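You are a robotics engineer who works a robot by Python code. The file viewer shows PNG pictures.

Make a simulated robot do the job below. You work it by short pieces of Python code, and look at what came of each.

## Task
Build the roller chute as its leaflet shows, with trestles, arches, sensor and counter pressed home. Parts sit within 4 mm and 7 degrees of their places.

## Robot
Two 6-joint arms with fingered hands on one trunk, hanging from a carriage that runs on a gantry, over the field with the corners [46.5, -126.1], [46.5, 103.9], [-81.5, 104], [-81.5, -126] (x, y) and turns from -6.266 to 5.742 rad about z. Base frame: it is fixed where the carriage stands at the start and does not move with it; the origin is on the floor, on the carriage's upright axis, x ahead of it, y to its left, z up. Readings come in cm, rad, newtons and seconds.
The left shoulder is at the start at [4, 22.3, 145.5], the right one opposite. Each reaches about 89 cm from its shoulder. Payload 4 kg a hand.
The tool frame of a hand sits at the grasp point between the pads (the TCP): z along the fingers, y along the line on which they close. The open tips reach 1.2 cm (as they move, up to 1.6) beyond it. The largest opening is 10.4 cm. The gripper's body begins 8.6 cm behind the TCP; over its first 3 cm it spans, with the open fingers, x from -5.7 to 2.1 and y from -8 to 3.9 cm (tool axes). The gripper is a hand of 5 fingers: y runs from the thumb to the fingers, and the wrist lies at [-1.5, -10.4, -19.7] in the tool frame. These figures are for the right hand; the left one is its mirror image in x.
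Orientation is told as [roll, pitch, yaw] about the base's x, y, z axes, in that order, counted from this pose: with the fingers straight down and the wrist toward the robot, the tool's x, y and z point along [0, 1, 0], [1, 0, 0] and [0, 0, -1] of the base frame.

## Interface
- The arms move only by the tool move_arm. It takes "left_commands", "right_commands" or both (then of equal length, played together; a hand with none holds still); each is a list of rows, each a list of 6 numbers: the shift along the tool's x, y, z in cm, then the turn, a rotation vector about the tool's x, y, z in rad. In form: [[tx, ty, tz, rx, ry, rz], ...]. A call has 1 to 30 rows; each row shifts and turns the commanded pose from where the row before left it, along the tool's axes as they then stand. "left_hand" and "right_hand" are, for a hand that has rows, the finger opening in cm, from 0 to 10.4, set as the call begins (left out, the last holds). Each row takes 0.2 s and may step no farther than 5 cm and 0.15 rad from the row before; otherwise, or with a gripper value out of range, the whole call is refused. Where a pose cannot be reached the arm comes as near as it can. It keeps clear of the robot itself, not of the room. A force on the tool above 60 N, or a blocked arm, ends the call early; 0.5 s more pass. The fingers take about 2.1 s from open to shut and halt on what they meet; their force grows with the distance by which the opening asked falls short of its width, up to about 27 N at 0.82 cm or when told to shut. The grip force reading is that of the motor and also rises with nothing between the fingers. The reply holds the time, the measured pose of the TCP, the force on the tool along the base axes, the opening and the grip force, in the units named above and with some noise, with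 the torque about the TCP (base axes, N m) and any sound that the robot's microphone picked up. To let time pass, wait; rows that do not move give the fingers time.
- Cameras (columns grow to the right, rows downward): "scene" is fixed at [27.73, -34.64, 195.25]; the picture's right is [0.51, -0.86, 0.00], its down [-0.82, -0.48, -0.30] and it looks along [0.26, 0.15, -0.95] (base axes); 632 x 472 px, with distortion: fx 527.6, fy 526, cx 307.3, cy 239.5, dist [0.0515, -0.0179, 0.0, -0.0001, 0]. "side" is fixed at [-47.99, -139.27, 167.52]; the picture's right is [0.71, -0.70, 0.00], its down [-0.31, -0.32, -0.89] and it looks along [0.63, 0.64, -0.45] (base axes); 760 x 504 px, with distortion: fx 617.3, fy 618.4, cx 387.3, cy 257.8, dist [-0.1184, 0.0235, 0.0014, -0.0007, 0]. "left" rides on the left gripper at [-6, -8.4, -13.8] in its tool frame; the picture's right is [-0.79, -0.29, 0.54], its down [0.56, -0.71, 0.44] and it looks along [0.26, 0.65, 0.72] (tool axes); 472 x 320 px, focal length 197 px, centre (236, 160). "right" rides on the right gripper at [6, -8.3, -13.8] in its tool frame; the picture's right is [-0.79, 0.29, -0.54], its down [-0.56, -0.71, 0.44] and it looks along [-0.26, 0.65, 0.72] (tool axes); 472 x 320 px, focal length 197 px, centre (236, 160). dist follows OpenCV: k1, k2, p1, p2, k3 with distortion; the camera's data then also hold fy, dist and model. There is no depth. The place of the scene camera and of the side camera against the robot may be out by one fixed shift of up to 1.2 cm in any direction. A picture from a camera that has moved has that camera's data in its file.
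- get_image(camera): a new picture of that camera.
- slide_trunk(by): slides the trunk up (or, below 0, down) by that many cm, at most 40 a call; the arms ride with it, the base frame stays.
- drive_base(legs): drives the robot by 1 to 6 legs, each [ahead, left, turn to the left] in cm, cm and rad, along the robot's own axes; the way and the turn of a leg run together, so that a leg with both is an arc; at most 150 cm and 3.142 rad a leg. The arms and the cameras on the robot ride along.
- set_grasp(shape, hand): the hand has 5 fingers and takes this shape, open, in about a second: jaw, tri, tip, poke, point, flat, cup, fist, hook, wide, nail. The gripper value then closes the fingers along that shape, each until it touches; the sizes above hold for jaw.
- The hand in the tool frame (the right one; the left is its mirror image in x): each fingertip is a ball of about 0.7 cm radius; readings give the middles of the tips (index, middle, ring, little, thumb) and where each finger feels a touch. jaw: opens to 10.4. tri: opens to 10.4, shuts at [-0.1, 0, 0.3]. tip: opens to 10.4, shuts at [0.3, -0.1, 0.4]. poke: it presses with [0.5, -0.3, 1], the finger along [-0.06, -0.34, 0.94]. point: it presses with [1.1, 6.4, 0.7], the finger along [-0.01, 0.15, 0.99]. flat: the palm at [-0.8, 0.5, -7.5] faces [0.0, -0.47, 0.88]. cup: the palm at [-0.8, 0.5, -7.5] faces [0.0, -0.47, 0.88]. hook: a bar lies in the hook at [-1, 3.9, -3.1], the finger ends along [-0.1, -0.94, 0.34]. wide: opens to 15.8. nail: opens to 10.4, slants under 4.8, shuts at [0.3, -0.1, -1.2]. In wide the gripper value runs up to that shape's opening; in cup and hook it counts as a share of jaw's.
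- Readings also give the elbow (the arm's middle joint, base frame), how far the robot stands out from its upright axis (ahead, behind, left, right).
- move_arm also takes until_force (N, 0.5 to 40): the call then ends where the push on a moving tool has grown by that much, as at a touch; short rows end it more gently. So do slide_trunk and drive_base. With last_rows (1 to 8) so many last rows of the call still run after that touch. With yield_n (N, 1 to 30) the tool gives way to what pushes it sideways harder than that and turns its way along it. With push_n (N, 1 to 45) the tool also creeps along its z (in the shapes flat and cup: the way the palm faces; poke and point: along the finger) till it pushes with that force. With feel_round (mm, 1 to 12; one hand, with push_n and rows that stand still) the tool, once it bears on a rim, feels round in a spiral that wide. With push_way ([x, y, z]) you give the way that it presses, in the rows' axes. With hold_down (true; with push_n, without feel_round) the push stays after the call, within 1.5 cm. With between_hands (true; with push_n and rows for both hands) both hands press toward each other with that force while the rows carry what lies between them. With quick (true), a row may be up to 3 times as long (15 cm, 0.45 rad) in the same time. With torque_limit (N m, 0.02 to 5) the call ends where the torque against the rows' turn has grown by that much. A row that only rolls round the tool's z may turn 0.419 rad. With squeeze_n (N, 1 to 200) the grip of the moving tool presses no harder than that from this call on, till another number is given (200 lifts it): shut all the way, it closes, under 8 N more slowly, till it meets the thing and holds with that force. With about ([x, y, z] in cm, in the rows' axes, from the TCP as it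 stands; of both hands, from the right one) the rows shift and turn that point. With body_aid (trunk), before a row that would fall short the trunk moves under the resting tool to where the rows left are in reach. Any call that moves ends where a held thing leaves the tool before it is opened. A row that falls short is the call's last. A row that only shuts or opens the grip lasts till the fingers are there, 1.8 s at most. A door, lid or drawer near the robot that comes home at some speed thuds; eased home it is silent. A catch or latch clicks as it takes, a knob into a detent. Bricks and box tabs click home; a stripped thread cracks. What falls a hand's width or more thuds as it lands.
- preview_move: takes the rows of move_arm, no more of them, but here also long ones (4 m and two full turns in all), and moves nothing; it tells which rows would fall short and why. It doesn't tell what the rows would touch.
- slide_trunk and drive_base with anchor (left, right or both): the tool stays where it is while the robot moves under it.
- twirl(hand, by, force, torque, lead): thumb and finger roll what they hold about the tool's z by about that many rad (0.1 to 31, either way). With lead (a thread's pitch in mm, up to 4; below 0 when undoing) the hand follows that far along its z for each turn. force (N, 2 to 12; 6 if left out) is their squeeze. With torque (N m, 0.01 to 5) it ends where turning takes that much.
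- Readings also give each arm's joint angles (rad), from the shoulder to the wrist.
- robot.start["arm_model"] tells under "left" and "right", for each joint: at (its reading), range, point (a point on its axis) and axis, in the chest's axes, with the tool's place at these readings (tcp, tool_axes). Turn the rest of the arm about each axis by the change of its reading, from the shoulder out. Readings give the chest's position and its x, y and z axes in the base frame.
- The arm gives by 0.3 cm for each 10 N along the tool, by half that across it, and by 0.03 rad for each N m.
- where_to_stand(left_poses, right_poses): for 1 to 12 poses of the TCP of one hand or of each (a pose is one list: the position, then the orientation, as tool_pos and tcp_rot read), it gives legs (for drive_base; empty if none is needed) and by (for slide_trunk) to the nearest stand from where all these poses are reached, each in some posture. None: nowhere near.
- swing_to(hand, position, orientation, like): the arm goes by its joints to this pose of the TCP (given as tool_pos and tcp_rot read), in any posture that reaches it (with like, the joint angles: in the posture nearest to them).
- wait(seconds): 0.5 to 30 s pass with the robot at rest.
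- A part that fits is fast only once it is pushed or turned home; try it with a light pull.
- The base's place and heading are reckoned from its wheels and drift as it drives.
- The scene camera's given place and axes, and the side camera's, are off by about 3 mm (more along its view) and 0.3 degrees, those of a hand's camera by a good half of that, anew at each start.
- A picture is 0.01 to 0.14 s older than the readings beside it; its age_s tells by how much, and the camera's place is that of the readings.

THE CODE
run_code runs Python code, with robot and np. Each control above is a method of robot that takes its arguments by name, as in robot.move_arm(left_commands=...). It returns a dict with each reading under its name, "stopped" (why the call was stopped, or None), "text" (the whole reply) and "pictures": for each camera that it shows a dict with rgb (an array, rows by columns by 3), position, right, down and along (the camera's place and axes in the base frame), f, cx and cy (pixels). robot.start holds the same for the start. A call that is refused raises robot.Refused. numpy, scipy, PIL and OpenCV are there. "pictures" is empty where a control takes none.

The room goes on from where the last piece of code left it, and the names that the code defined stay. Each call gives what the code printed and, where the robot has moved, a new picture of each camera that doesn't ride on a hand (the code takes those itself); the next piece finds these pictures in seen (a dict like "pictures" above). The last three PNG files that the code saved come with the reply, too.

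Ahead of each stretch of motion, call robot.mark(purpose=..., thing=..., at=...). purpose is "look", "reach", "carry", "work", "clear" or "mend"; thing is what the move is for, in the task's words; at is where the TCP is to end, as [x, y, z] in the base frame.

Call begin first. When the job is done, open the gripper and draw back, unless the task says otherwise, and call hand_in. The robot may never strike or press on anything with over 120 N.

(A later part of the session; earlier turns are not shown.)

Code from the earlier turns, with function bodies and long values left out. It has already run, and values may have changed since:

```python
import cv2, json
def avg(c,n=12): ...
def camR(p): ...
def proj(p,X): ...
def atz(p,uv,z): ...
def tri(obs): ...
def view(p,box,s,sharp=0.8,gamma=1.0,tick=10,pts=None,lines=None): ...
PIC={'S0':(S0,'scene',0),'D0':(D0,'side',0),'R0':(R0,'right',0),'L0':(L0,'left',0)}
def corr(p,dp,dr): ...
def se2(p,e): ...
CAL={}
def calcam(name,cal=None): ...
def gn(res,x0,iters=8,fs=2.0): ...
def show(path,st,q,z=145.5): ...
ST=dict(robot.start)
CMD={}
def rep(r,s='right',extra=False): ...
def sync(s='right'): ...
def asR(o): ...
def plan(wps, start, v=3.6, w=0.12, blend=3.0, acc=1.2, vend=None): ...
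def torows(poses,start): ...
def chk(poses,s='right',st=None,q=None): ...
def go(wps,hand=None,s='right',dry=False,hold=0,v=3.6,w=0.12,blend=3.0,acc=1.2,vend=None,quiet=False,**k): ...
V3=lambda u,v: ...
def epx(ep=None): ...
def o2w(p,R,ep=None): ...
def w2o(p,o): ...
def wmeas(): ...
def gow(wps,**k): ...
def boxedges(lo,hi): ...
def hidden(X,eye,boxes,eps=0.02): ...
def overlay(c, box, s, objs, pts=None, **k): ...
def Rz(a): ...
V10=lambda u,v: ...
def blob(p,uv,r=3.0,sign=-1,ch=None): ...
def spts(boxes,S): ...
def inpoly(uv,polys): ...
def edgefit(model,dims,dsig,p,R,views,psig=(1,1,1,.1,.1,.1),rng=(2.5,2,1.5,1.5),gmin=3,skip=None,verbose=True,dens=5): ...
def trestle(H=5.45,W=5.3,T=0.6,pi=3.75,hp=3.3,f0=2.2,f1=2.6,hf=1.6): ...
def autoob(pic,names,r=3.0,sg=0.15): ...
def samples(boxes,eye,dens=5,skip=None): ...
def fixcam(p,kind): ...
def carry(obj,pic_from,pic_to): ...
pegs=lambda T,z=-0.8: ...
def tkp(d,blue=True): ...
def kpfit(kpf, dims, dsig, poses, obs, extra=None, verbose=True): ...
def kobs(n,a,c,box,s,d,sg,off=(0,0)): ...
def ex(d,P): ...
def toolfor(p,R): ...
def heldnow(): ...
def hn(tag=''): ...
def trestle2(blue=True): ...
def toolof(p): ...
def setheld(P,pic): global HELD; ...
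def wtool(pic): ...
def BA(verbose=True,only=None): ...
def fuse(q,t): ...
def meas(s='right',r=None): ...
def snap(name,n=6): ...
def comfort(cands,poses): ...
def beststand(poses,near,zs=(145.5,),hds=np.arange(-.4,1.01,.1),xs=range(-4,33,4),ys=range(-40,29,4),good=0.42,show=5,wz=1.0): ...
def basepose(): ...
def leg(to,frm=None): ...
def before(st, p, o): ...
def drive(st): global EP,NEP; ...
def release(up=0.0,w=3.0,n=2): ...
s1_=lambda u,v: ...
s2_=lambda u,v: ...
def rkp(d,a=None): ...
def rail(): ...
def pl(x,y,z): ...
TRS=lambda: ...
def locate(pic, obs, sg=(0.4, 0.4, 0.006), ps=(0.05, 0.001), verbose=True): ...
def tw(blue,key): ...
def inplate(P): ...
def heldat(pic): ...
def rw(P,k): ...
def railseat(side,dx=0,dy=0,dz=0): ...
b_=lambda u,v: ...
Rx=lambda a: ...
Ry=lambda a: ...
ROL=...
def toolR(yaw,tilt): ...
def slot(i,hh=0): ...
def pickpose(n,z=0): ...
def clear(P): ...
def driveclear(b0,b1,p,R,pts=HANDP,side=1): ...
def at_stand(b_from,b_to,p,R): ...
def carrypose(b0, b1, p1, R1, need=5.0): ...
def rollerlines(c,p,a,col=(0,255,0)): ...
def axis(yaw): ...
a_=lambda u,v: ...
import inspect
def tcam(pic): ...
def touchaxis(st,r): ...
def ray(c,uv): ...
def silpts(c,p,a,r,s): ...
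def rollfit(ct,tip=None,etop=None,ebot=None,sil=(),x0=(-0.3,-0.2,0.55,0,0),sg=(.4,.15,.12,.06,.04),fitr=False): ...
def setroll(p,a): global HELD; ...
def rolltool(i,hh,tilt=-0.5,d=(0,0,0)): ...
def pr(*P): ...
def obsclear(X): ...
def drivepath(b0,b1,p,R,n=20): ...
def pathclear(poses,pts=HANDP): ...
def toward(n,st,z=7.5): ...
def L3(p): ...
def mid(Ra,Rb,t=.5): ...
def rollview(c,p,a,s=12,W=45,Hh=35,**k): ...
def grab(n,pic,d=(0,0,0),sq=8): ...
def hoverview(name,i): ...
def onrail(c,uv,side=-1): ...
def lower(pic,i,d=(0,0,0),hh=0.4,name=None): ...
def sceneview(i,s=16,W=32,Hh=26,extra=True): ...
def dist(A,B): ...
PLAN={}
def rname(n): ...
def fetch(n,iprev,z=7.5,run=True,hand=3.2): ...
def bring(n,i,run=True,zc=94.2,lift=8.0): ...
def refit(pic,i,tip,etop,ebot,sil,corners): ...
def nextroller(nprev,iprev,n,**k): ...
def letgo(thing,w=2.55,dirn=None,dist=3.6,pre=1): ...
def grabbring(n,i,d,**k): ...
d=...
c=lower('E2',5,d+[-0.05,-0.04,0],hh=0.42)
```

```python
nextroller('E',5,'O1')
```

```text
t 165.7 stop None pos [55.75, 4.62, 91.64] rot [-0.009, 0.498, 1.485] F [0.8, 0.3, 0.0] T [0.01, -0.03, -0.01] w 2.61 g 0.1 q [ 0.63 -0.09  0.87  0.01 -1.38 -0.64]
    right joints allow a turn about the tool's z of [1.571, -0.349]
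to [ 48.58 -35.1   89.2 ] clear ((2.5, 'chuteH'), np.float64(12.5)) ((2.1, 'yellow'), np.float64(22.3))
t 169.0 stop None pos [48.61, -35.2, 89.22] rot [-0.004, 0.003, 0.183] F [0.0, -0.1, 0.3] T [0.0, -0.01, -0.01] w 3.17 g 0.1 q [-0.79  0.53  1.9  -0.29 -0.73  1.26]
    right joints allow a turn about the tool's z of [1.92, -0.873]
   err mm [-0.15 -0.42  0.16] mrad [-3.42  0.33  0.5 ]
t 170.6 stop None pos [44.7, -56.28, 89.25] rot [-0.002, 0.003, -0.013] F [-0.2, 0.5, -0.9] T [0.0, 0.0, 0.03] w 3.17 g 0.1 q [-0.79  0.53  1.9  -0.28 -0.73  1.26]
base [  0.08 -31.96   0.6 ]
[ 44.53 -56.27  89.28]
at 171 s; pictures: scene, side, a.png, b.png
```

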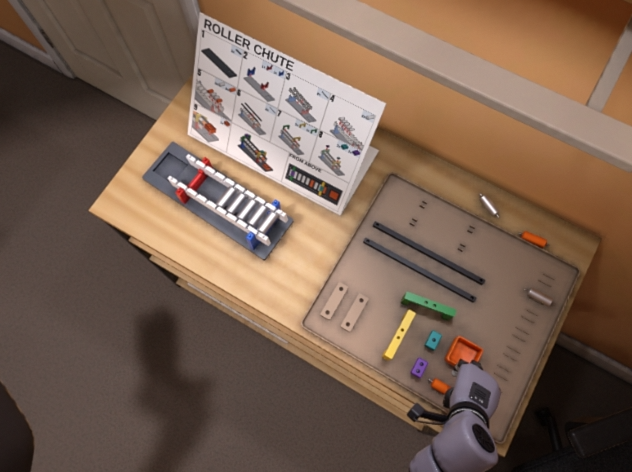

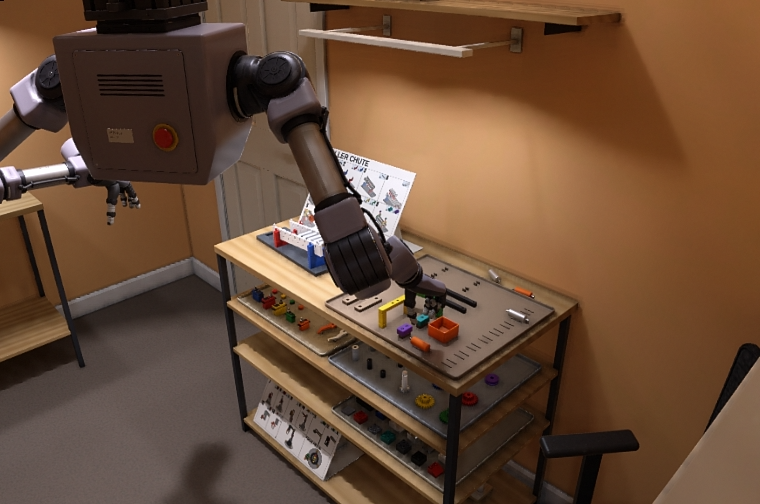

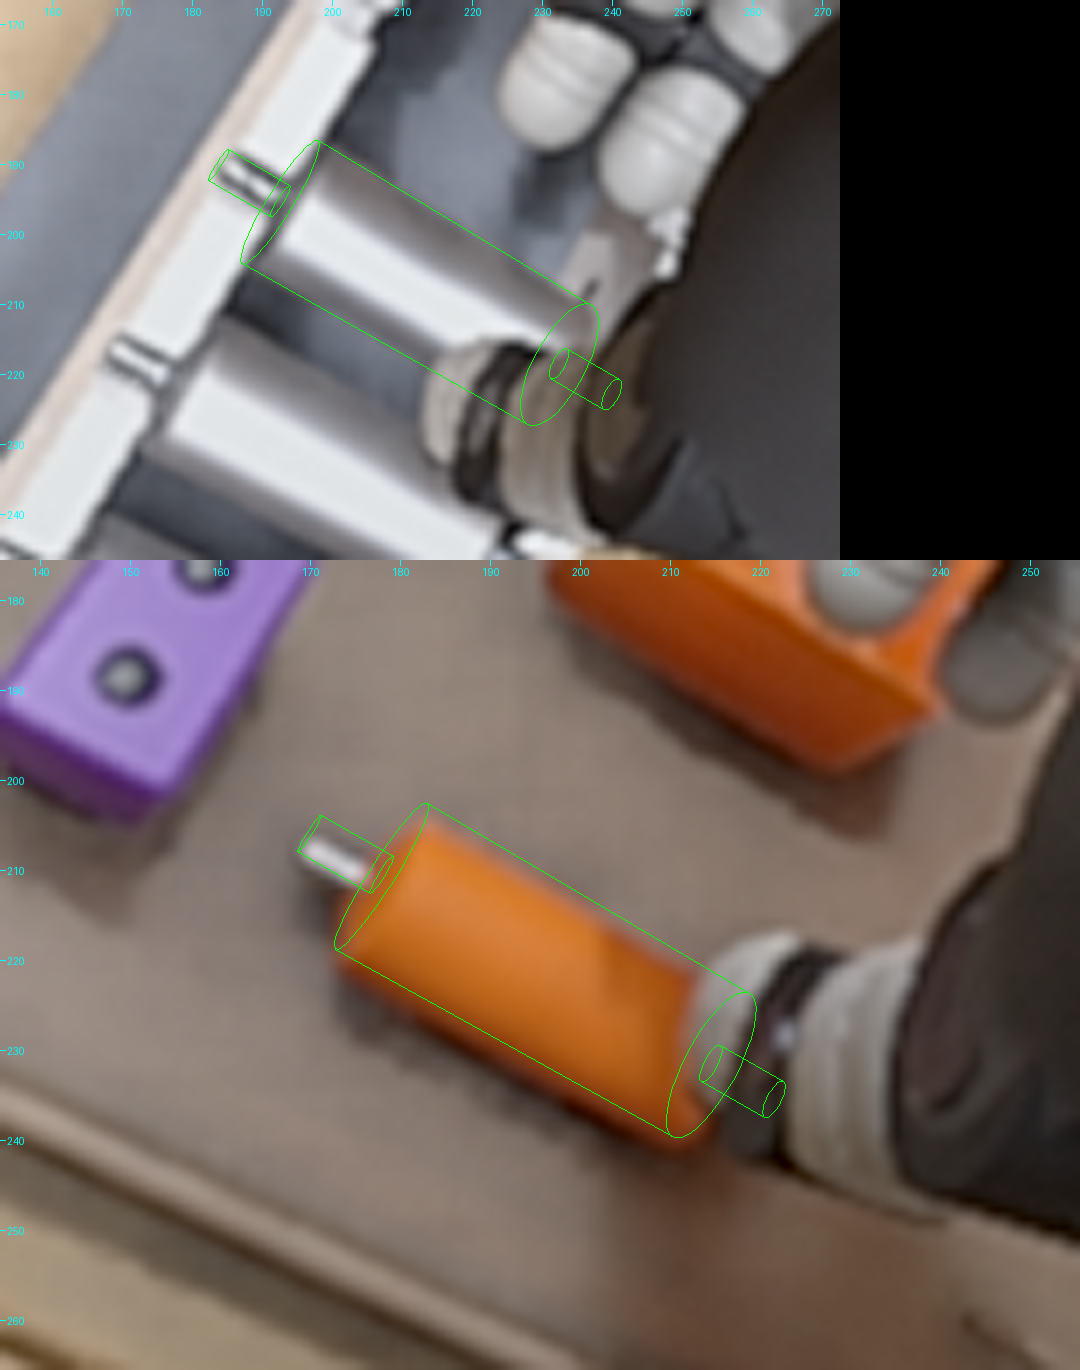

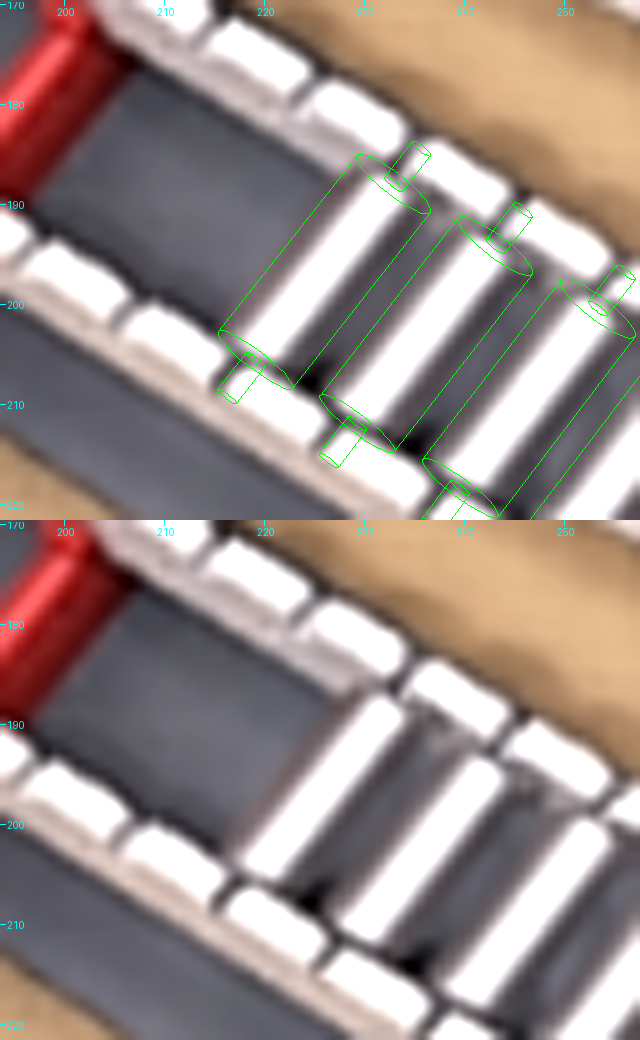

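```python
c=grabbring('O1',6,(-0.2,0,0.13))
```

```text
t 172.2 stop None pos [44.45, -56.29, 81.94] rot [-0.002, 0.003, -0.013] F [0.4, 0.4, -1.1] T [0.03, 0.01, -0.02] w 3.17 g 0.1 q [-0.64  0.38  1.6  -0.38 -0.55  1.21]
    right joints allow a turn about the tool's z of [2.443, -3.491]
   err mm [-0.21 -0.63 -0.15] mrad [-3.01 -1.45  2.17]
t 174.2 stop None pos [44.54, -56.23, 81.92] rot [-0.002, 0.003, -0.013] F [0.2, -0.2, 0.6] T [0.02, 0.0, -0.02] w 1.55 g 8.4 q [-0.64  0.38  1.6  -0.38 -0.55  1.2 ]
    right_mean force [-0.25, -0.01, 0.28]
    right_touch [[0.6, 1.04, 0.36], [-0.99, 0.98, 0.42], None, None, [0.08, -0.98, 0.34]]
    right joints allow a turn about the tool's z of [2.443, -3.491]
to [ 60.95 -20.86  94.2 ] clear ((5.0, 'yellow'), np.float64(6.2)) ((2.5, 'chuteH'), np.float64(6.2))
t 177.7 stop None pos [60.98, -20.82, 94.15] rot [0.01, 0.503, 1.126] F [0.5, 0.0, 0.1] T [-0.04, 0.02, 0.01] w 1.61 g 7.5 q [ 0.63 -0.04  0.95  0.05 -1.46 -0.5 ]
    right_touch [[0.68, 1.0, 0.32], [-1.02, 0.98, 0.4], None, None, [-0.13, -0.86, 0.27]]
    right joints allow a turn about the tool's z of [1.571, -0.524]
   err mm [-0.07  0.55  0.37] mrad [-1.69  0.29 -1.9 ]
t 179.6 stop None pos [55.81, 6.18, 94.04] rot [0.013, 0.5, 1.525] F [-0.7, -0.1, -0.9] T [0.0, 0.01, -0.02] w 1.56 g 8.1 q [ 0.63 -0.04  0.96  0.05 -1.46 -0.5 ]
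    right_touch [[0.73, 1.05, 0.33], [-1.01, 0.89, 0.43], None, None, [0.01, -1.01, 0.33]]
base [  3.93 -28.05   1.  ]
t 181.6 stop None pos [55.74, 6.27, 89.98] rot [0.013, 0.5, 1.525] F [0.9, 0.3, -0.3] T [-0.02, -0.03, 0.03] w 1.54 g 8.0 q [ 0.67 -0.04  0.76  0.05 -1.3  -0.51]
    right_mean force [0.18, 0.05, -0.31]
    right_touch [[0.71, 1.03, 0.3], [-0.97, 1.01, 0.43], None, None, [-0.09, -1.01, 0.28]]
    right joints allow a turn about the tool's z of [1.396, -0.175]
   err mm [-0.16 -1.52  0.45] mrad [ 1.29 -1.9  -3.52]
[[0.71, 1.03, 0.3], [-0.97, 1.01, 0.43], None, None, [-0.09, -1.01, 0.28]]
rel slot [-0.01  0.07  2.23] axis [-1.  0. -0.]
at 182 s; pictures: scene, side, a.png
```

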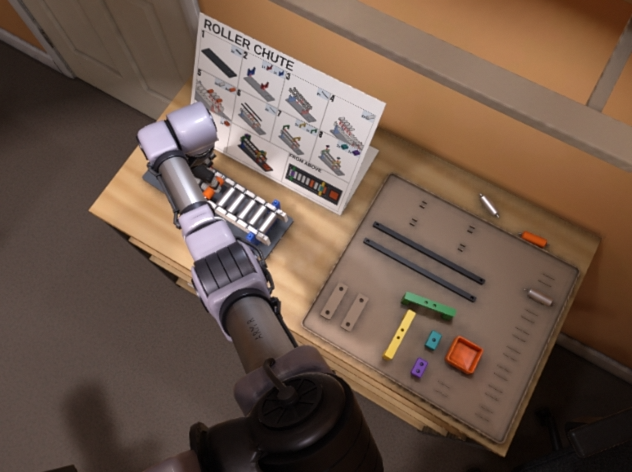

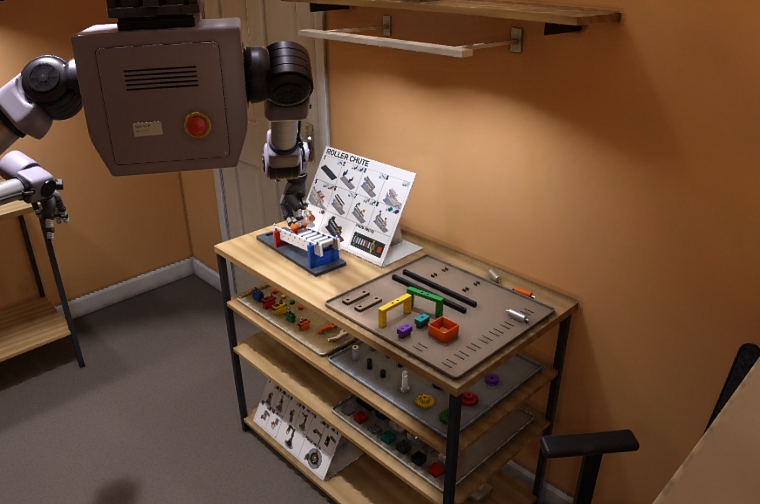

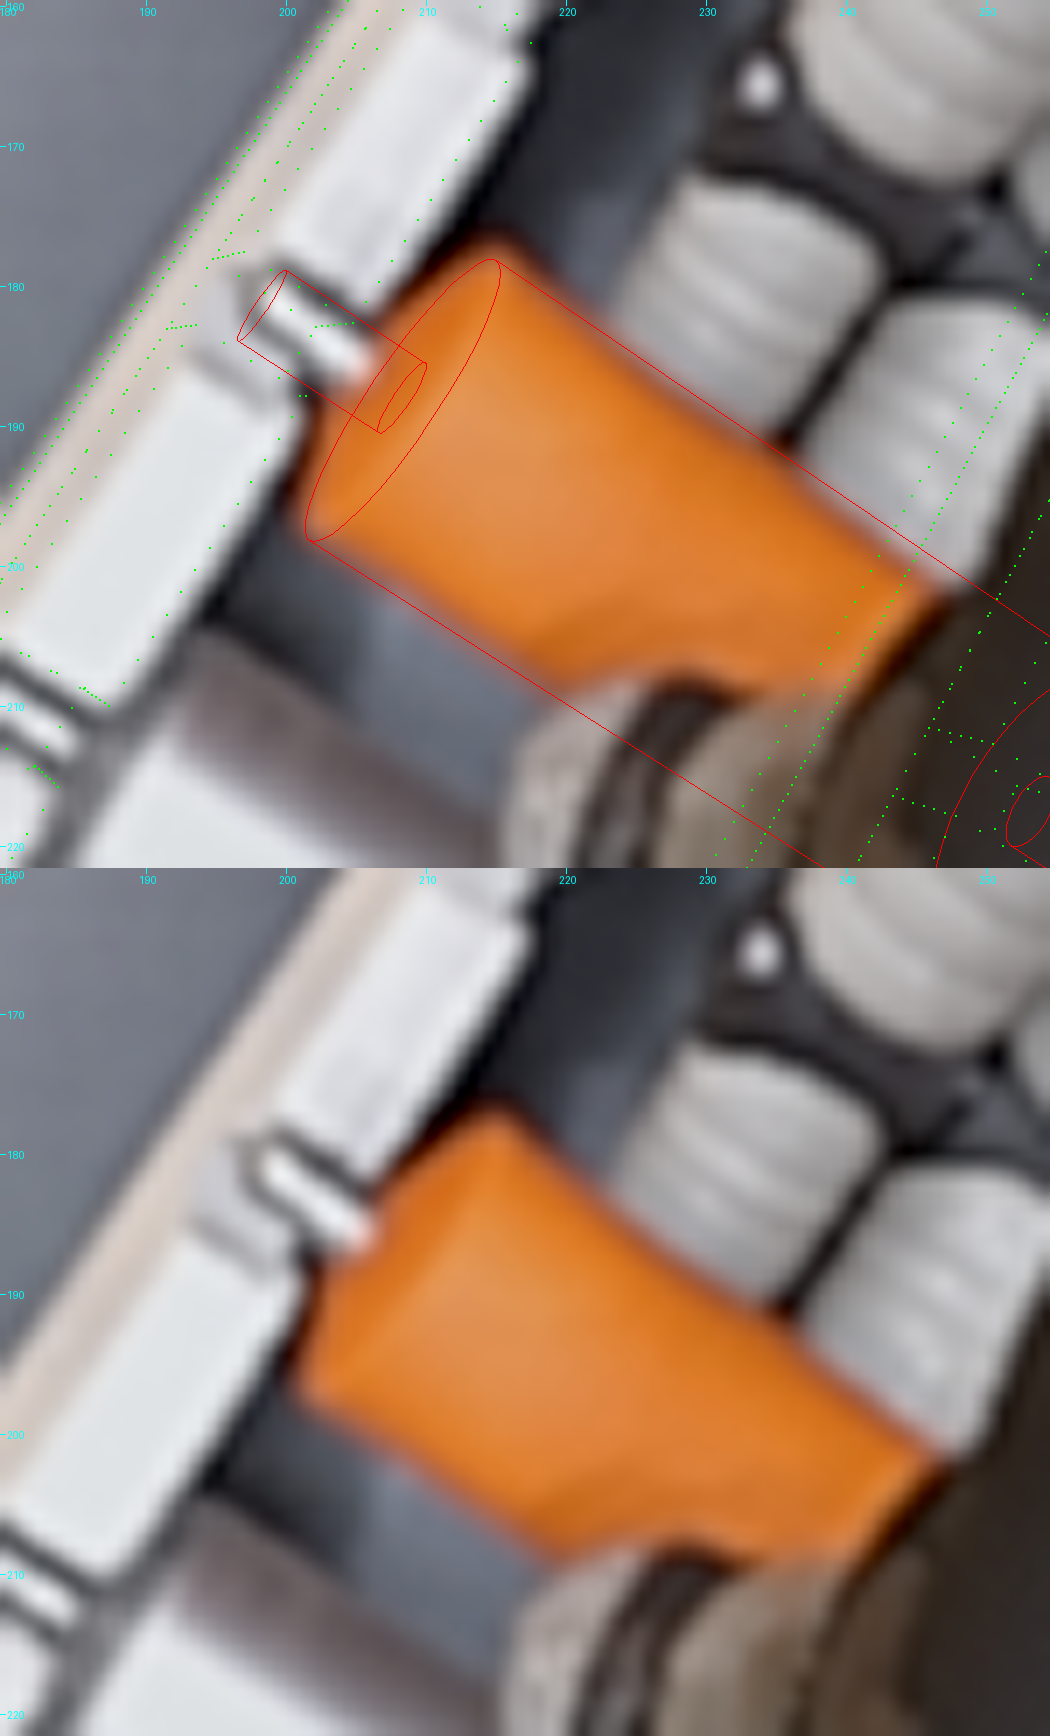

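```python
d=refit('O12',6,(197.5,180.3),(215.5,176.7),(200.7,197.7),[(223,183.3),(236,192.3),(246,200.3),(205,200),(218,209)],[(217.6,164),(201.7,189),(193,185),(187.5,210.5)])
c=lower('O12',6,d+[-0.04,-0.02,0],hh=0.45); sceneview(6,s=10)
view(c,(180,160,255,222),10,gamma=0.8).save('a.png')
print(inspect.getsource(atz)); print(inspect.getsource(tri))
D0_=calcam('D0'); S0_=calcam('S0')
print('other table leg foot',atz(D0_,(81,366),0))
print(ST['left_tool_pos'],ST['left_elbow'],[(k,ST[k]) for k in ST if 'stand' in k])
```

```text
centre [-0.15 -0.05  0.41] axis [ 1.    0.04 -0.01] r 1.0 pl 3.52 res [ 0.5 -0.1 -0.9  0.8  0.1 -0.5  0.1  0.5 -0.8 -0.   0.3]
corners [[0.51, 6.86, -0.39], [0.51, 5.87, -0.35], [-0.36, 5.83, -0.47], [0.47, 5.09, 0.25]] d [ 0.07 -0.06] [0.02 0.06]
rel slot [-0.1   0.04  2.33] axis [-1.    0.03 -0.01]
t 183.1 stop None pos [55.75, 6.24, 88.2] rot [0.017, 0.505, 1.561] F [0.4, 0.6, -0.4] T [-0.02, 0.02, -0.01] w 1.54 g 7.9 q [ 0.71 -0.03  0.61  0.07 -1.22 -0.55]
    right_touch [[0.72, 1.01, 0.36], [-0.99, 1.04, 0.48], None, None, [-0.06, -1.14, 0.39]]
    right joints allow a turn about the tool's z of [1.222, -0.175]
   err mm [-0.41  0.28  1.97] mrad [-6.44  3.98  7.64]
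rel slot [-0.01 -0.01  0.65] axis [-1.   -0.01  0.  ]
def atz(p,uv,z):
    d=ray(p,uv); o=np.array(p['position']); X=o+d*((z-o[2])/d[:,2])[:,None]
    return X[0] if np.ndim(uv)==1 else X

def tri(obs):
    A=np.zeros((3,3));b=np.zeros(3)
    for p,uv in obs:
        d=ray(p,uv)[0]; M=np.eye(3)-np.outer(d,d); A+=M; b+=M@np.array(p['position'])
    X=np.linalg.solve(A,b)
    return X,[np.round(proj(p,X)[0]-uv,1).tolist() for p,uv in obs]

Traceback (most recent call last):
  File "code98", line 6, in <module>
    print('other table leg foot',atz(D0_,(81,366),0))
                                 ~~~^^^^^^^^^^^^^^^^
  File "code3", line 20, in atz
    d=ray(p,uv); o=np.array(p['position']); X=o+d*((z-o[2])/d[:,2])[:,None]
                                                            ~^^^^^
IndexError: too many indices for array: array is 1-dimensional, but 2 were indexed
at 183 s; pictures: scene, side, c.png, b.png, a.png
```

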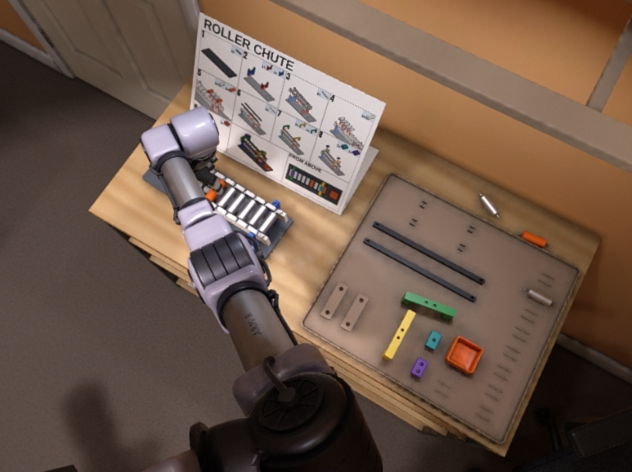

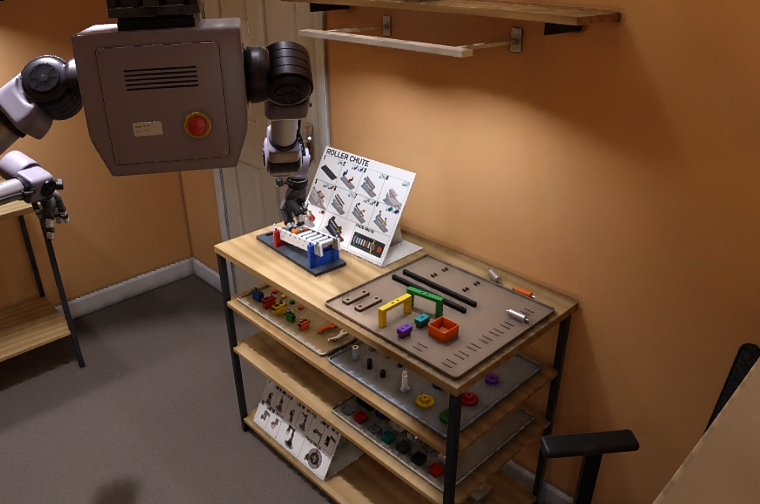

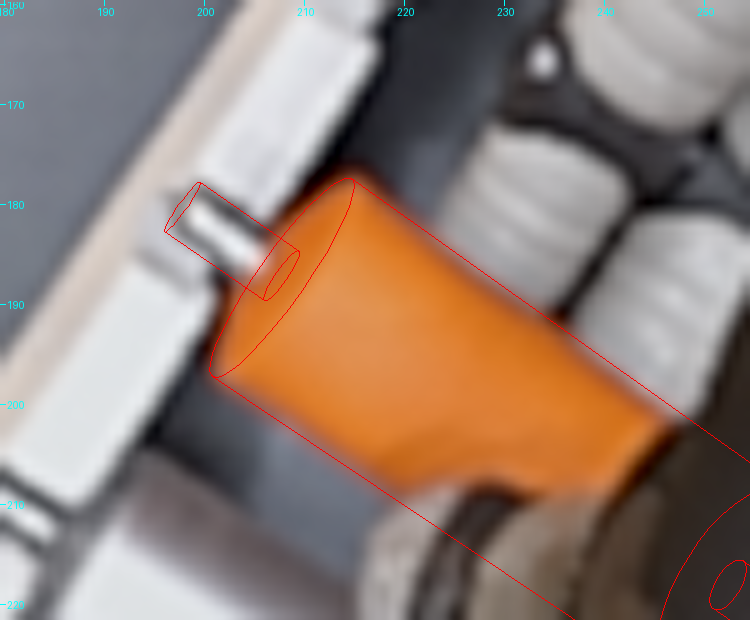

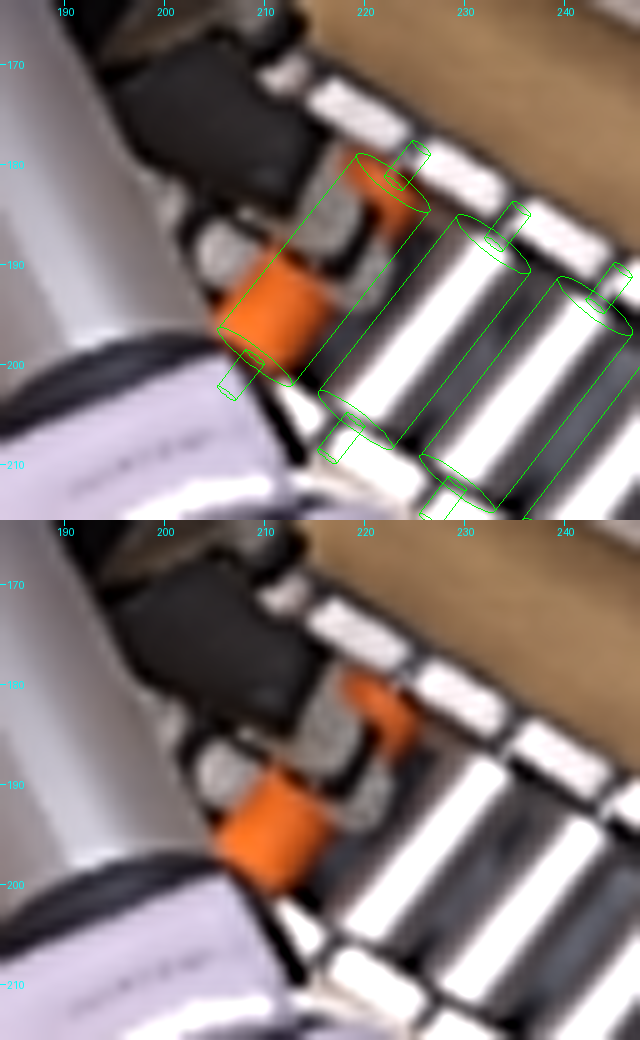

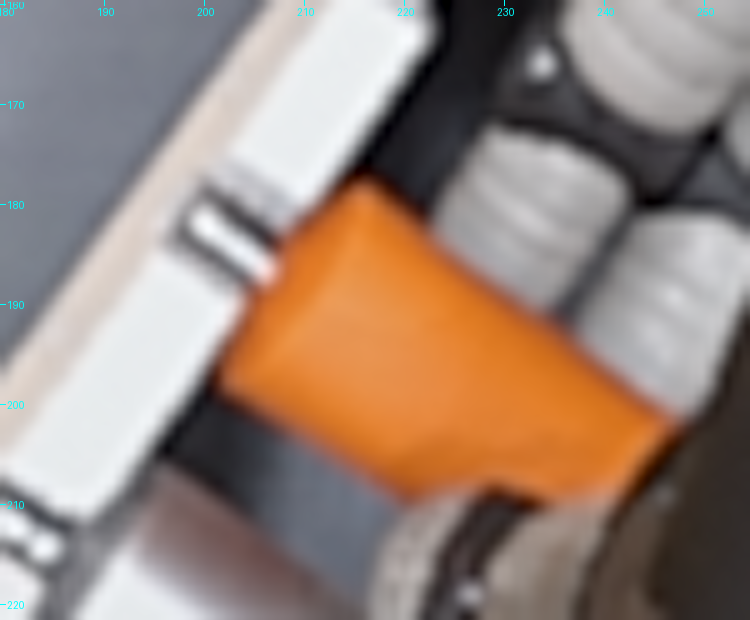

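```python
ray1=ray
src1=inspect.getsource(rollfit).replace('ray(ct,uv)','ray1(ct,uv)'); src2=inspect.getsource(onrail).replace('ray(c,uv)','ray1(c,uv)')
exec(src1); exec(src2)
def ray(p,uv):
    uv=np.atleast_2d(np.array(uv,float)); K=np.array([[p['f'],0,p['cx']],[0,p.get('fy',p['f']),p['cy']],[0,0,1.]])
    x=cv2.undistortPoints(uv[:,None,:],K,np.array(p.get('dist',[0,0,0,0,0]),float)).reshape(-1,2)
    d=np.c_[x,np.ones(len(x))]@camR(p); return d/np.linalg.norm(d,axis=1)[:,None]
print(proj(D0_,atz(D0_,(81,366),0)), 'other table leg foot',atz(D0_,(81,366),0))
print('towel rail', [tri([(D0_,(468,52)),(S0_,uv)]) for uv in[(560,133),(600,152),(630,167)]])
print(ST['left_tool_pos'],ST['left_elbow'],[(k,ST[k]) for k in ST if 'stand' in k])
print('chair',atz(D0_,(590,443),68),atz(D0_,(748,350),100))
```

```text
[[ 81. 366.]] other table leg foot [ 24.42 -73.22   0.  ]
towel rail [(array([ 78.7 , -62.16, 109.83]), [[-60.0, -181.7], [46.3, 86.9]]), (array([ 81.97, -67.56, 108.76]), [[-51.8, -113.7], [41.0, 69.5]]), (array([ 84.05, -71.55, 108.16]), [[-44.9, -80.2], [36.5, 56.8]])]
[-9.51, 23.53, 103.99] [-40.47, -4.98, 126.65] [('stands out', [65.4, 12.3, 58.0, 30.4])]
chair [  56.42 -291.01   68.  ] [ 37.17 -24.27 100.  ]
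at 183 s; pictures: none, as the robot has not moved
```

```python
print(PIC['D0'][1],PIC['S0'][1])
SC,SD=(D0_,S0_) if PIC['D0'][1]=='scene' else (S0_,D0_)
print('other table leg foot',atz(SD,(81,366),0))
print('towel rail', [tri([(SD,(468,52)),(SC,uv)]) for uv in[(560,133),(600,152),(630,167),(680,190)]], [tri([(SD,(302,33)),(SC,uv)]) for uv in[(280,0),(240,-20),(200,-38),(150,-60)]])
print('chair',atz(SD,(590,443),68),atz(SD,(748,350),100))
```

```text
right scene
other table leg foot [ 24.42 -73.22   0.  ]
towel rail [(array([ 78.7 , -62.16, 109.83]), [[-60.0, -181.7], [46.3, 86.9]]), (array([ 81.97, -67.56, 108.76]), [[-51.8, -113.7], [41.0, 69.5]]), (array([ 84.05, -71.55, 108.16]), [[-44.9, -80.2], [36.5, 56.8]]), (array([ 87.11, -77.85, 107.67]), [[-32.1, -43.3], [27.7, 37.7]])] [(array([ 58.71, -33.7 , 121.62]), [[50.6, 659.2], [132.4, 211.9]]), (array([ 52.01, -32.76, 126.54]), [[2.6, 420.3], [150.4, 256.0]]), (array([ 46.2 , -32.37, 130.72]), [[-17.4, 329.1], [170.8, 300.4]]), (array([ 40.14, -32.4 , 135.1 ]), [[-31.6, 272.5], [200.2, 356.8]])]
chair [  56.42 -291.01   68.  ] [ 37.17 -24.27 100.  ]
at 183 s; pictures: none, as the robot has not moved
```

```python
SC=fixcam(avg('scene',2),'scene'); SD=fixcam(avg('side',2),'side')
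print('other table leg foot',atz(SD,(81,366),0))
print('towel rail', [tri([(SD,(468,52)),(SC,uv)]) for uv in[(560,133),(600,152),(630,167),(680,190)]], [tri([(SD,(302,33)),(SC,uv)]) for uv in[(280,0),(240,-20),(200,-38),(150,-60)]])
print('chair',atz(SD,(590,443),68),atz(SD,(748,350),100))
print([k for k in CAL if k.startswith('pic')])
```

```text
other table leg foot [  7.74 117.2    0.  ]
towel rail [(array([ 67.21, -45.17, 144.92]), [[-11.1, 6.7], [30.3, -12.5]]), (array([ 65.07, -48.31, 146.08]), [[-6.2, 4.2], [18.2, -7.3]]), (array([ 63.46, -50.51, 146.94]), [[-2.9, 2.1], [9.0, -3.5]]), (array([ 61.11, -53.71, 148.33]), [[2.1, -1.7], [-7.2, 2.6]])] [(array([ 55.1 ,  -9.86, 150.44]), [[18.4, -6.4], [-43.0, 27.4]]), (array([ 57.48,  -4.73, 149.2 ]), [[13.4, -3.7], [-30.8, 17.8]]), (array([ 59.61,   0.44, 148.09]), [[7.9, -1.6], [-18.1, 9.1]]), (array([ 61.92,   6.8 , 147.01]), [[0.6, -0.1], [-1.5, 0.6]])]
chair [ 57.47 -97.83  68.  ] [  67.84 -121.28  100.  ]
['picL0', 'picR0', 'picR1', 'picR2', 'picR3', 'picR5', 'picR4', 'picR6', 'picR9', 'picR12', 'picR13', 'picR15', 'picR18', 'picR19', 'picR20', 'picR22', 'picR25', 'picR26', 'picR30', 'picA2']
at 183 s; pictures: none, as the robot has not moved
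```

```python
nextroller('O1',6,'F')
```

```text
t 185.6 stop None pos [55.88, 7.47, 91.4] rot [0.016, 0.506, 1.564] F [0.5, 0.8, 0.3] T [-0.01, 0.0, 0.01] w 2.37 g 0.0 q [ 0.7  -0.04  0.74  0.05 -1.33 -0.54]
    right joints allow a turn about the tool's z of [1.396, -0.175]
to [ 74.84 -29.09  89.2 ] clear ((2.7, 'chuteH'), np.float64(2.2)) ((12.3, 'green'), np.float64(5.7))
Traceback (most recent call last):
  File "code102", line 1, in <module>
    nextroller('O1',6,'F')
    ~~~~~~~~~~^^^^^^^^^^^^
  File "code90", line 3, in nextroller
    im=fetch(n,iprev,**k); stack([imA,im],'a.png'); sceneview(iprev,s=10)
  File "code87", line 9, in fetch
    assert cl[0][0]>1.4 and cd[0][0]>1.4 and cl[1]>3 and cd[1]>3
           ^^^^^^^^^^^^^^^^^^^^^^^^^^^^^^^^^^^^^^^^^^^^^^^^^^^^^
AssertionError
at 186 s; pictures: scene, side, a.png
```

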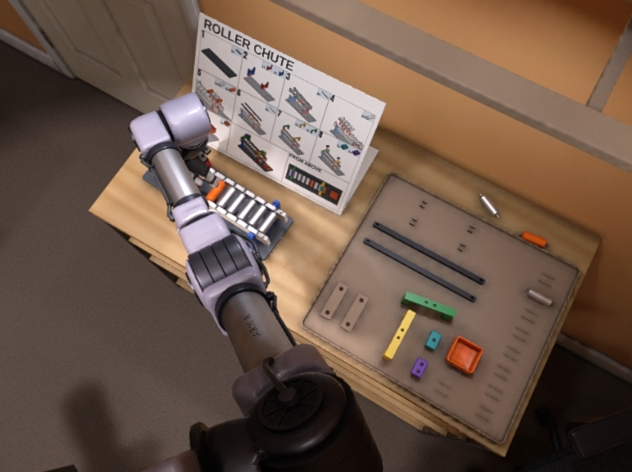

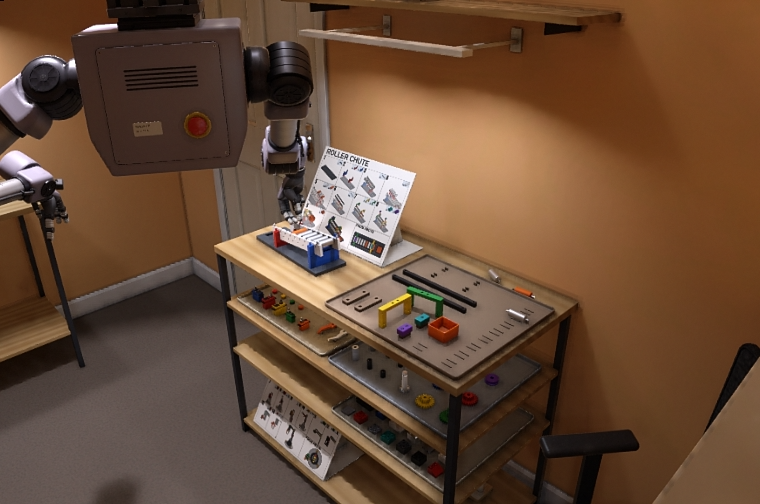

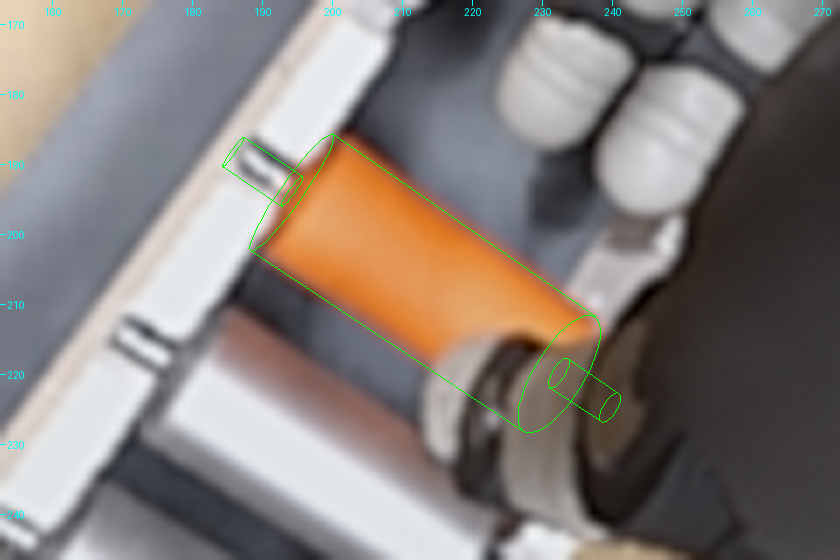

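```python
def fetch(n,iprev,z=7.5,run=True,hand=3.2,need=5.0,extra=True):
    st=PLAN[n]; b0=basepose(); p1,R1=w2o(*pickpose(n,z)); pc,Rc=carrypose(b0,st,p1,R1,need=need); p0,R0_=CMD['right']; best=None
    for fx in(.6,.5,.4,.3,.2,.1):
        for ym in(-18,-21,-24,-27):
            for bl in(8,5):
                wps=[(np.array([p0[0]+(pc[0]-p0[0])*.03,p0[1]-6,94.3]),mid(R0_,Rc,.12)),(np.array([p0[0]+(pc[0]-p0[0])*fx,ym,94.3]),mid(R0_,Rc,.6)),(pc,Rc)]
                P=plan(wps,CMD['right'],w=0.14,blend=[3,bl]); cl=pathclear(P[2:]); Ln=sum(np.linalg.norm(a[0]-b[0]) for a,b in zip(P,P[1:]))
                if cl[0][0]>1.4 and cl[1]>=4.5 and (best is None or Ln<best[0]): best=(Ln,wps,bl,cl)
    cd=pathclear(drivepath(b0,st,pc,Rc)); print('to',pc,'clear',best[3],cd,'via',best[1][1][0])
    go(best[1],dry=True,w=0.14,blend=[3,best[2]])
    if not run: return
    assert cd[0][0]>1.4 and cd[1]>3
    robot.mark(purpose='reach',thing=rname(n),at=L3(w2o(*pickpose(n))[0]))
    go(best[1],hand=hand,w=0.14,blend=[3,best[2]]); drive(st)
    if np.linalg.norm(CMD['right'][0]-p1)>1.5: gow([pickpose(n,z)],hold=2)
    c=snap('k'+n); x,y,zz,yw=ROL[n]; print(wtool('k'+n)[0])
    return rollview(c,np.array([x,y,zz]),axis(yw),s=9,W=60,Hh=45,gamma=0.7)
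im=fetch('F',6); im.save('a.png'); sceneview(6,s=10)
```

```text
to [ 74.84 -29.09  89.2 ] clear ((2.4, 'chuteH'), np.float64(4.5)) ((12.3, 'green'), np.float64(5.7)) via [ 65.35 -27.    94.3 ]
rows 15 ikerr 0.0 qmin [-0.41 -0.03  0.86  0.06 -1.53 -0.51] qmax [ 0.64  0.85  1.82  0.56 -0.6   0.64] maxstep 0.21663389460244842
every row is in reach
right fingertips at the last pose, as now bent (base frame): [[76.4, -27.4, 88.9], [77.3, -28.9, 88.9], [75.7, -31.6, 94.9], [76.3, -33.1, 95.5], [73.2, -30.1, 89.0]]
t 189.1 stop None pos [75.11, -29.14, 89.31] rot [-0.006, 0.008, 0.529] F [-0.2, 1.4, -0.4] T [0.02, 0.01, -0.01] w 2.88 g 0.1 q [-0.28  0.76  1.42  0.41 -0.61  0.61]
    right joints allow a turn about the tool's z of [2.269, -1.396]
   err mm [1.71 0.71 1.02] mrad [-5.86  2.19  8.79]
t 191.2 stop None pos [69.5, -67.27, 89.29] rot [-0.005, 0.003, 0.023] F [0.6, 0.3, 0.6] T [0.0, -0.06, 0.01] w 2.88 g 0.0 q [-0.28  0.76  1.42  0.41 -0.61  0.61]
base [  7.91 -31.89   0.5 ]
t 192.4 stop None pos [72.46, -65.63, 89.03] rot [0.002, -0.001, 0.02] F [-0.6, 0.6, 0.2] T [-0.02, -0.03, -0.03] w 2.88 g 0.0 q [-0.15  0.7   1.34  0.42 -0.65  0.51]
    right_mean force [-0.25, 0.0, 0.34]
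    right joints allow a turn about the tool's z of [2.094, -1.222]
   err mm [ 0.77 -0.38 -0.92] mrad [ 0.91 -3.76  3.72]
[ 72.28 -65.69  89.11]
at 192 s; pictures: scene, side, a.png, b.png
```

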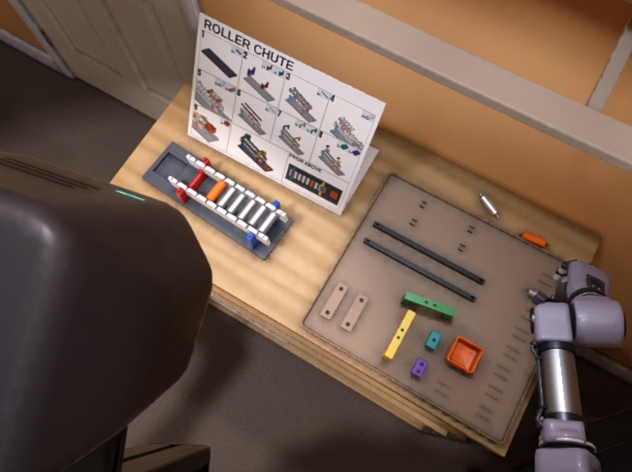

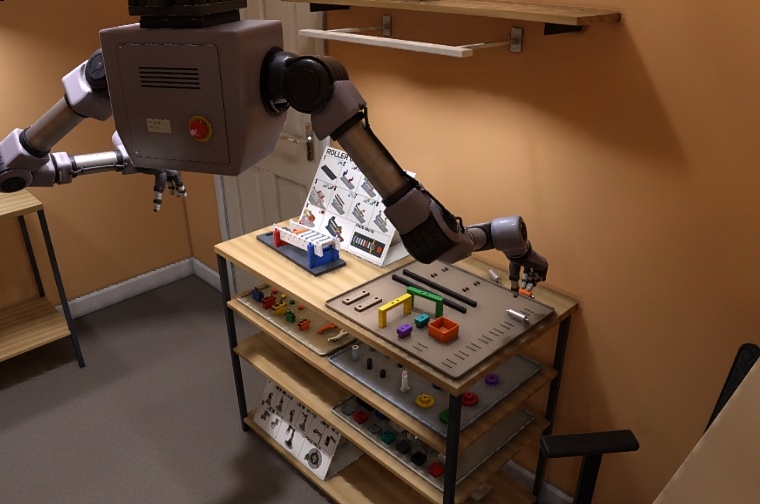

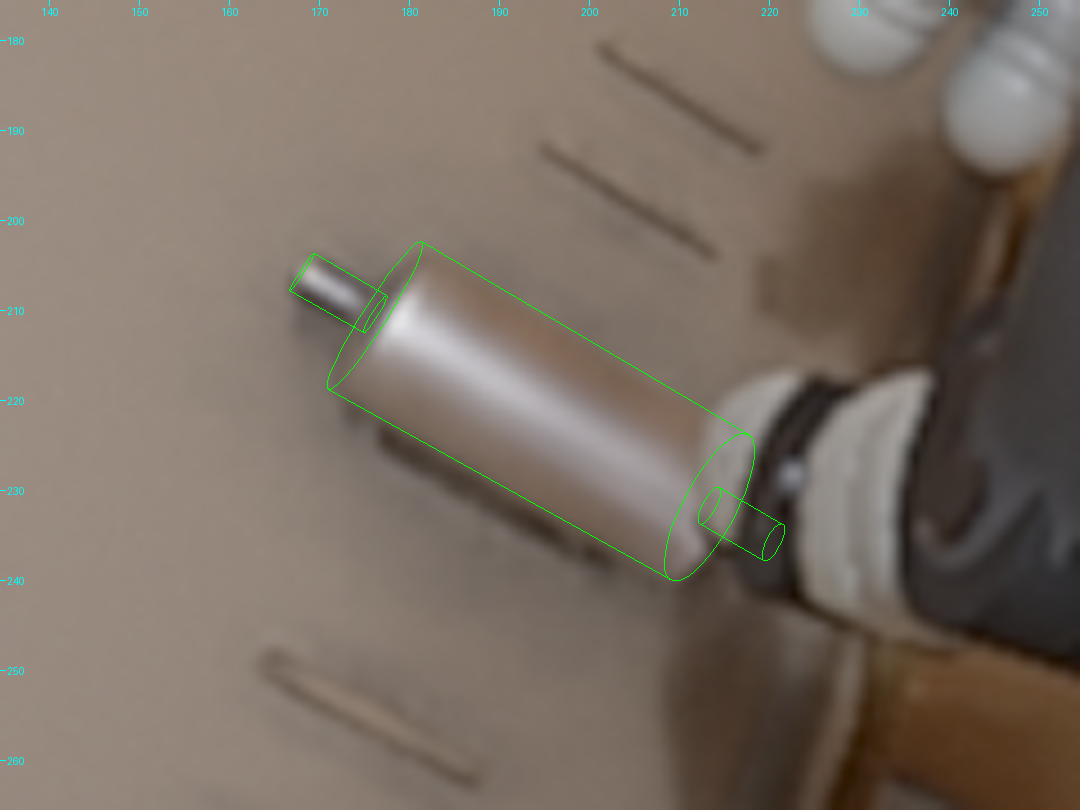

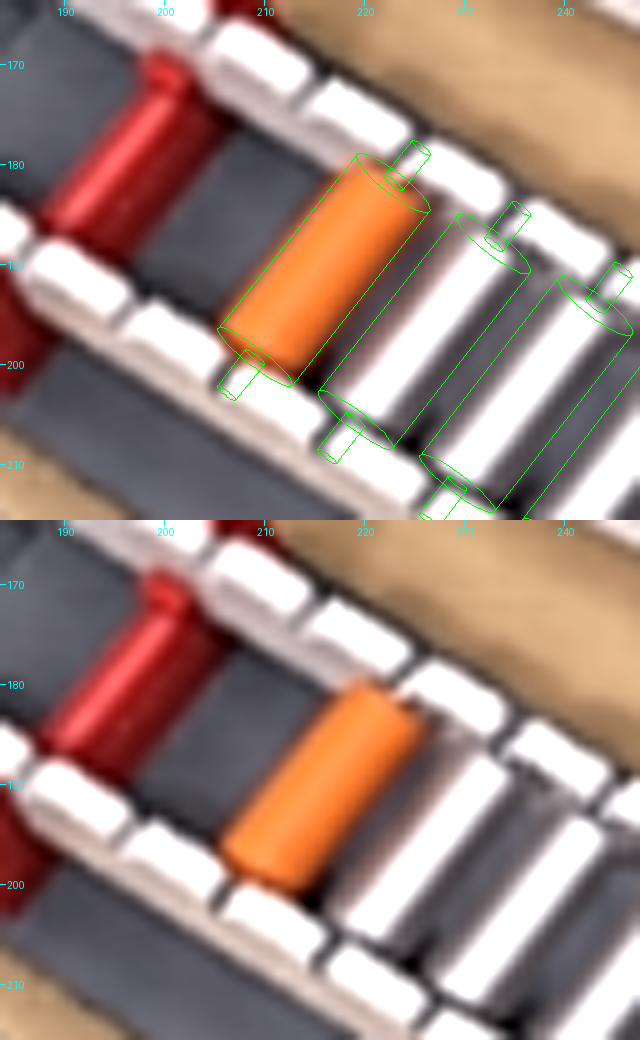

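```python
def grabbring(n,i,d,**k):
    r=grab(n,'k'+n,d); assert 1.1<r['right_width']<2.1
    T=r['right_touch']; setroll([-0.2,(T[0][1]+T[1][1])/4+T[4][1]/2,0.46],[1,0.0,0])
    bring(n,i,run=False,**k)
    return bring(n,i,**k)
c=grabbring('F',7,(0.0,0.0,0.13))
```

```text
t 194.0 stop None pos [72.17, -65.52, 82.07] rot [0.003, 0.0, 0.011] F [0.4, 0.2, 0.0] T [-0.01, 0.0, -0.02] w 2.88 g 0.1 q [ 0.01  0.56  1.01  0.42 -0.48  0.32]
    right joints allow a turn about the tool's z of [1.571, -0.698]
   err mm [-1.1  -0.44  1.46] mrad [ 2.17 -1.79 -5.64]
t 195.8 stop None pos [72.27, -65.5, 82.14] rot [0.001, 0.0, 0.011] F [-0.8, -0.7, 0.5] T [0.02, 0.03, 0.0] w 1.4 g 7.7 q [ 0.01  0.56  1.02  0.42 -0.48  0.32]
    right_mean force [-0.66, -0.22, 0.54]
    right_touch [[0.8, 0.91, 0.53], [-0.97, 0.96, 0.42], None, None, [-0.06, -1.02, 0.4]]
    right joints allow a turn about the tool's z of [1.571, -0.698]
to [ 63.85 -35.7   94.2 ] clear ((8.0, 'green'), np.float64(12.9)) ((2.5, 'chuteH'), np.float64(4.3))
rows 13 ikerr 0.0 qmin [-0.17  0.07  1.08  0.11 -1.63 -0.3 ] qmax [ 0.3   0.7   1.65  0.44 -0.51  0.52] maxstep 0.15414945234699817
every row is in reach
right fingertips at the last pose, as now bent (base frame): [[64.2, -34.5, 93.3], [65.5, -35.6, 93.4], [67.6, -35.9, 100.2], [68.7, -36.9, 100.7], [63.0, -36.9, 94.8]]
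to [ 63.85 -35.7   94.2 ] clear ((8.0, 'green'), np.float64(12.9)) ((2.5, 'chuteH'), np.float64(4.3))
t 198.9 stop None pos [63.94, -35.58, 94.44] rot [0.003, 0.503, 0.799] F [0.5, 0.2, -0.5] T [-0.04, 0.01, 0.0] w 1.39 g 8.0 q [ 0.31  0.07  1.46  0.11 -1.64 -0.3 ]
    right_touch [[0.71, 0.91, 0.56], [-0.89, 0.85, 0.52], None, None, [-0.07, -0.99, 0.41]]
    right joints allow a turn about the tool's z of [2.094, -1.222]
   err mm [1.38 1.06 3.06] mrad [-1.82  0.67 -3.1 ]
t 201.2 stop None pos [53.27, 1.35, 94.36] rot [0.0, 0.502, 1.5] F [-0.6, 0.2, -0.5] T [0.0, -0.03, 0.02] w 1.4 g 8.1 q [ 0.31  0.07  1.46  0.11 -1.64 -0.3 ]
    right_touch [[0.71, 0.96, 0.48], [-1.02, 0.86, 0.53], None, None, [-0.18, -1.01, 0.42]]
base [  8.09 -32.03   1.2 ]
t 203.3 stop None pos [55.85, 9.38, 89.56] rot [-0.003, 0.5, 1.506] F [0.3, -0.1, 0.5] T [-0.03, -0.01, 0.01] w 1.4 g 8.1 q [ 0.63  0.04  0.81  0.08 -1.29 -0.35]
    right_mean force [0.18, -0.03, -0.44]
    right_touch [[0.78, 0.8, 0.46], [-0.97, 0.92, 0.46], None, None, [0.01, -0.99, 0.41]]
    right joints allow a turn about the tool's z of [1.222, -0.349]
   err mm [-0.59  1.17 -0.2 ] mrad [ 0.5  -3.86  4.1 ]
[[0.78, 0.8, 0.46], [-0.97, 0.92, 0.46], None, None, [0.01, -0.99, 0.41]]
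rel slot [-0.06  0.34  2.17] axis [-1. -0. -0.]
at 203 s; pictures: scene, side, a.png
```

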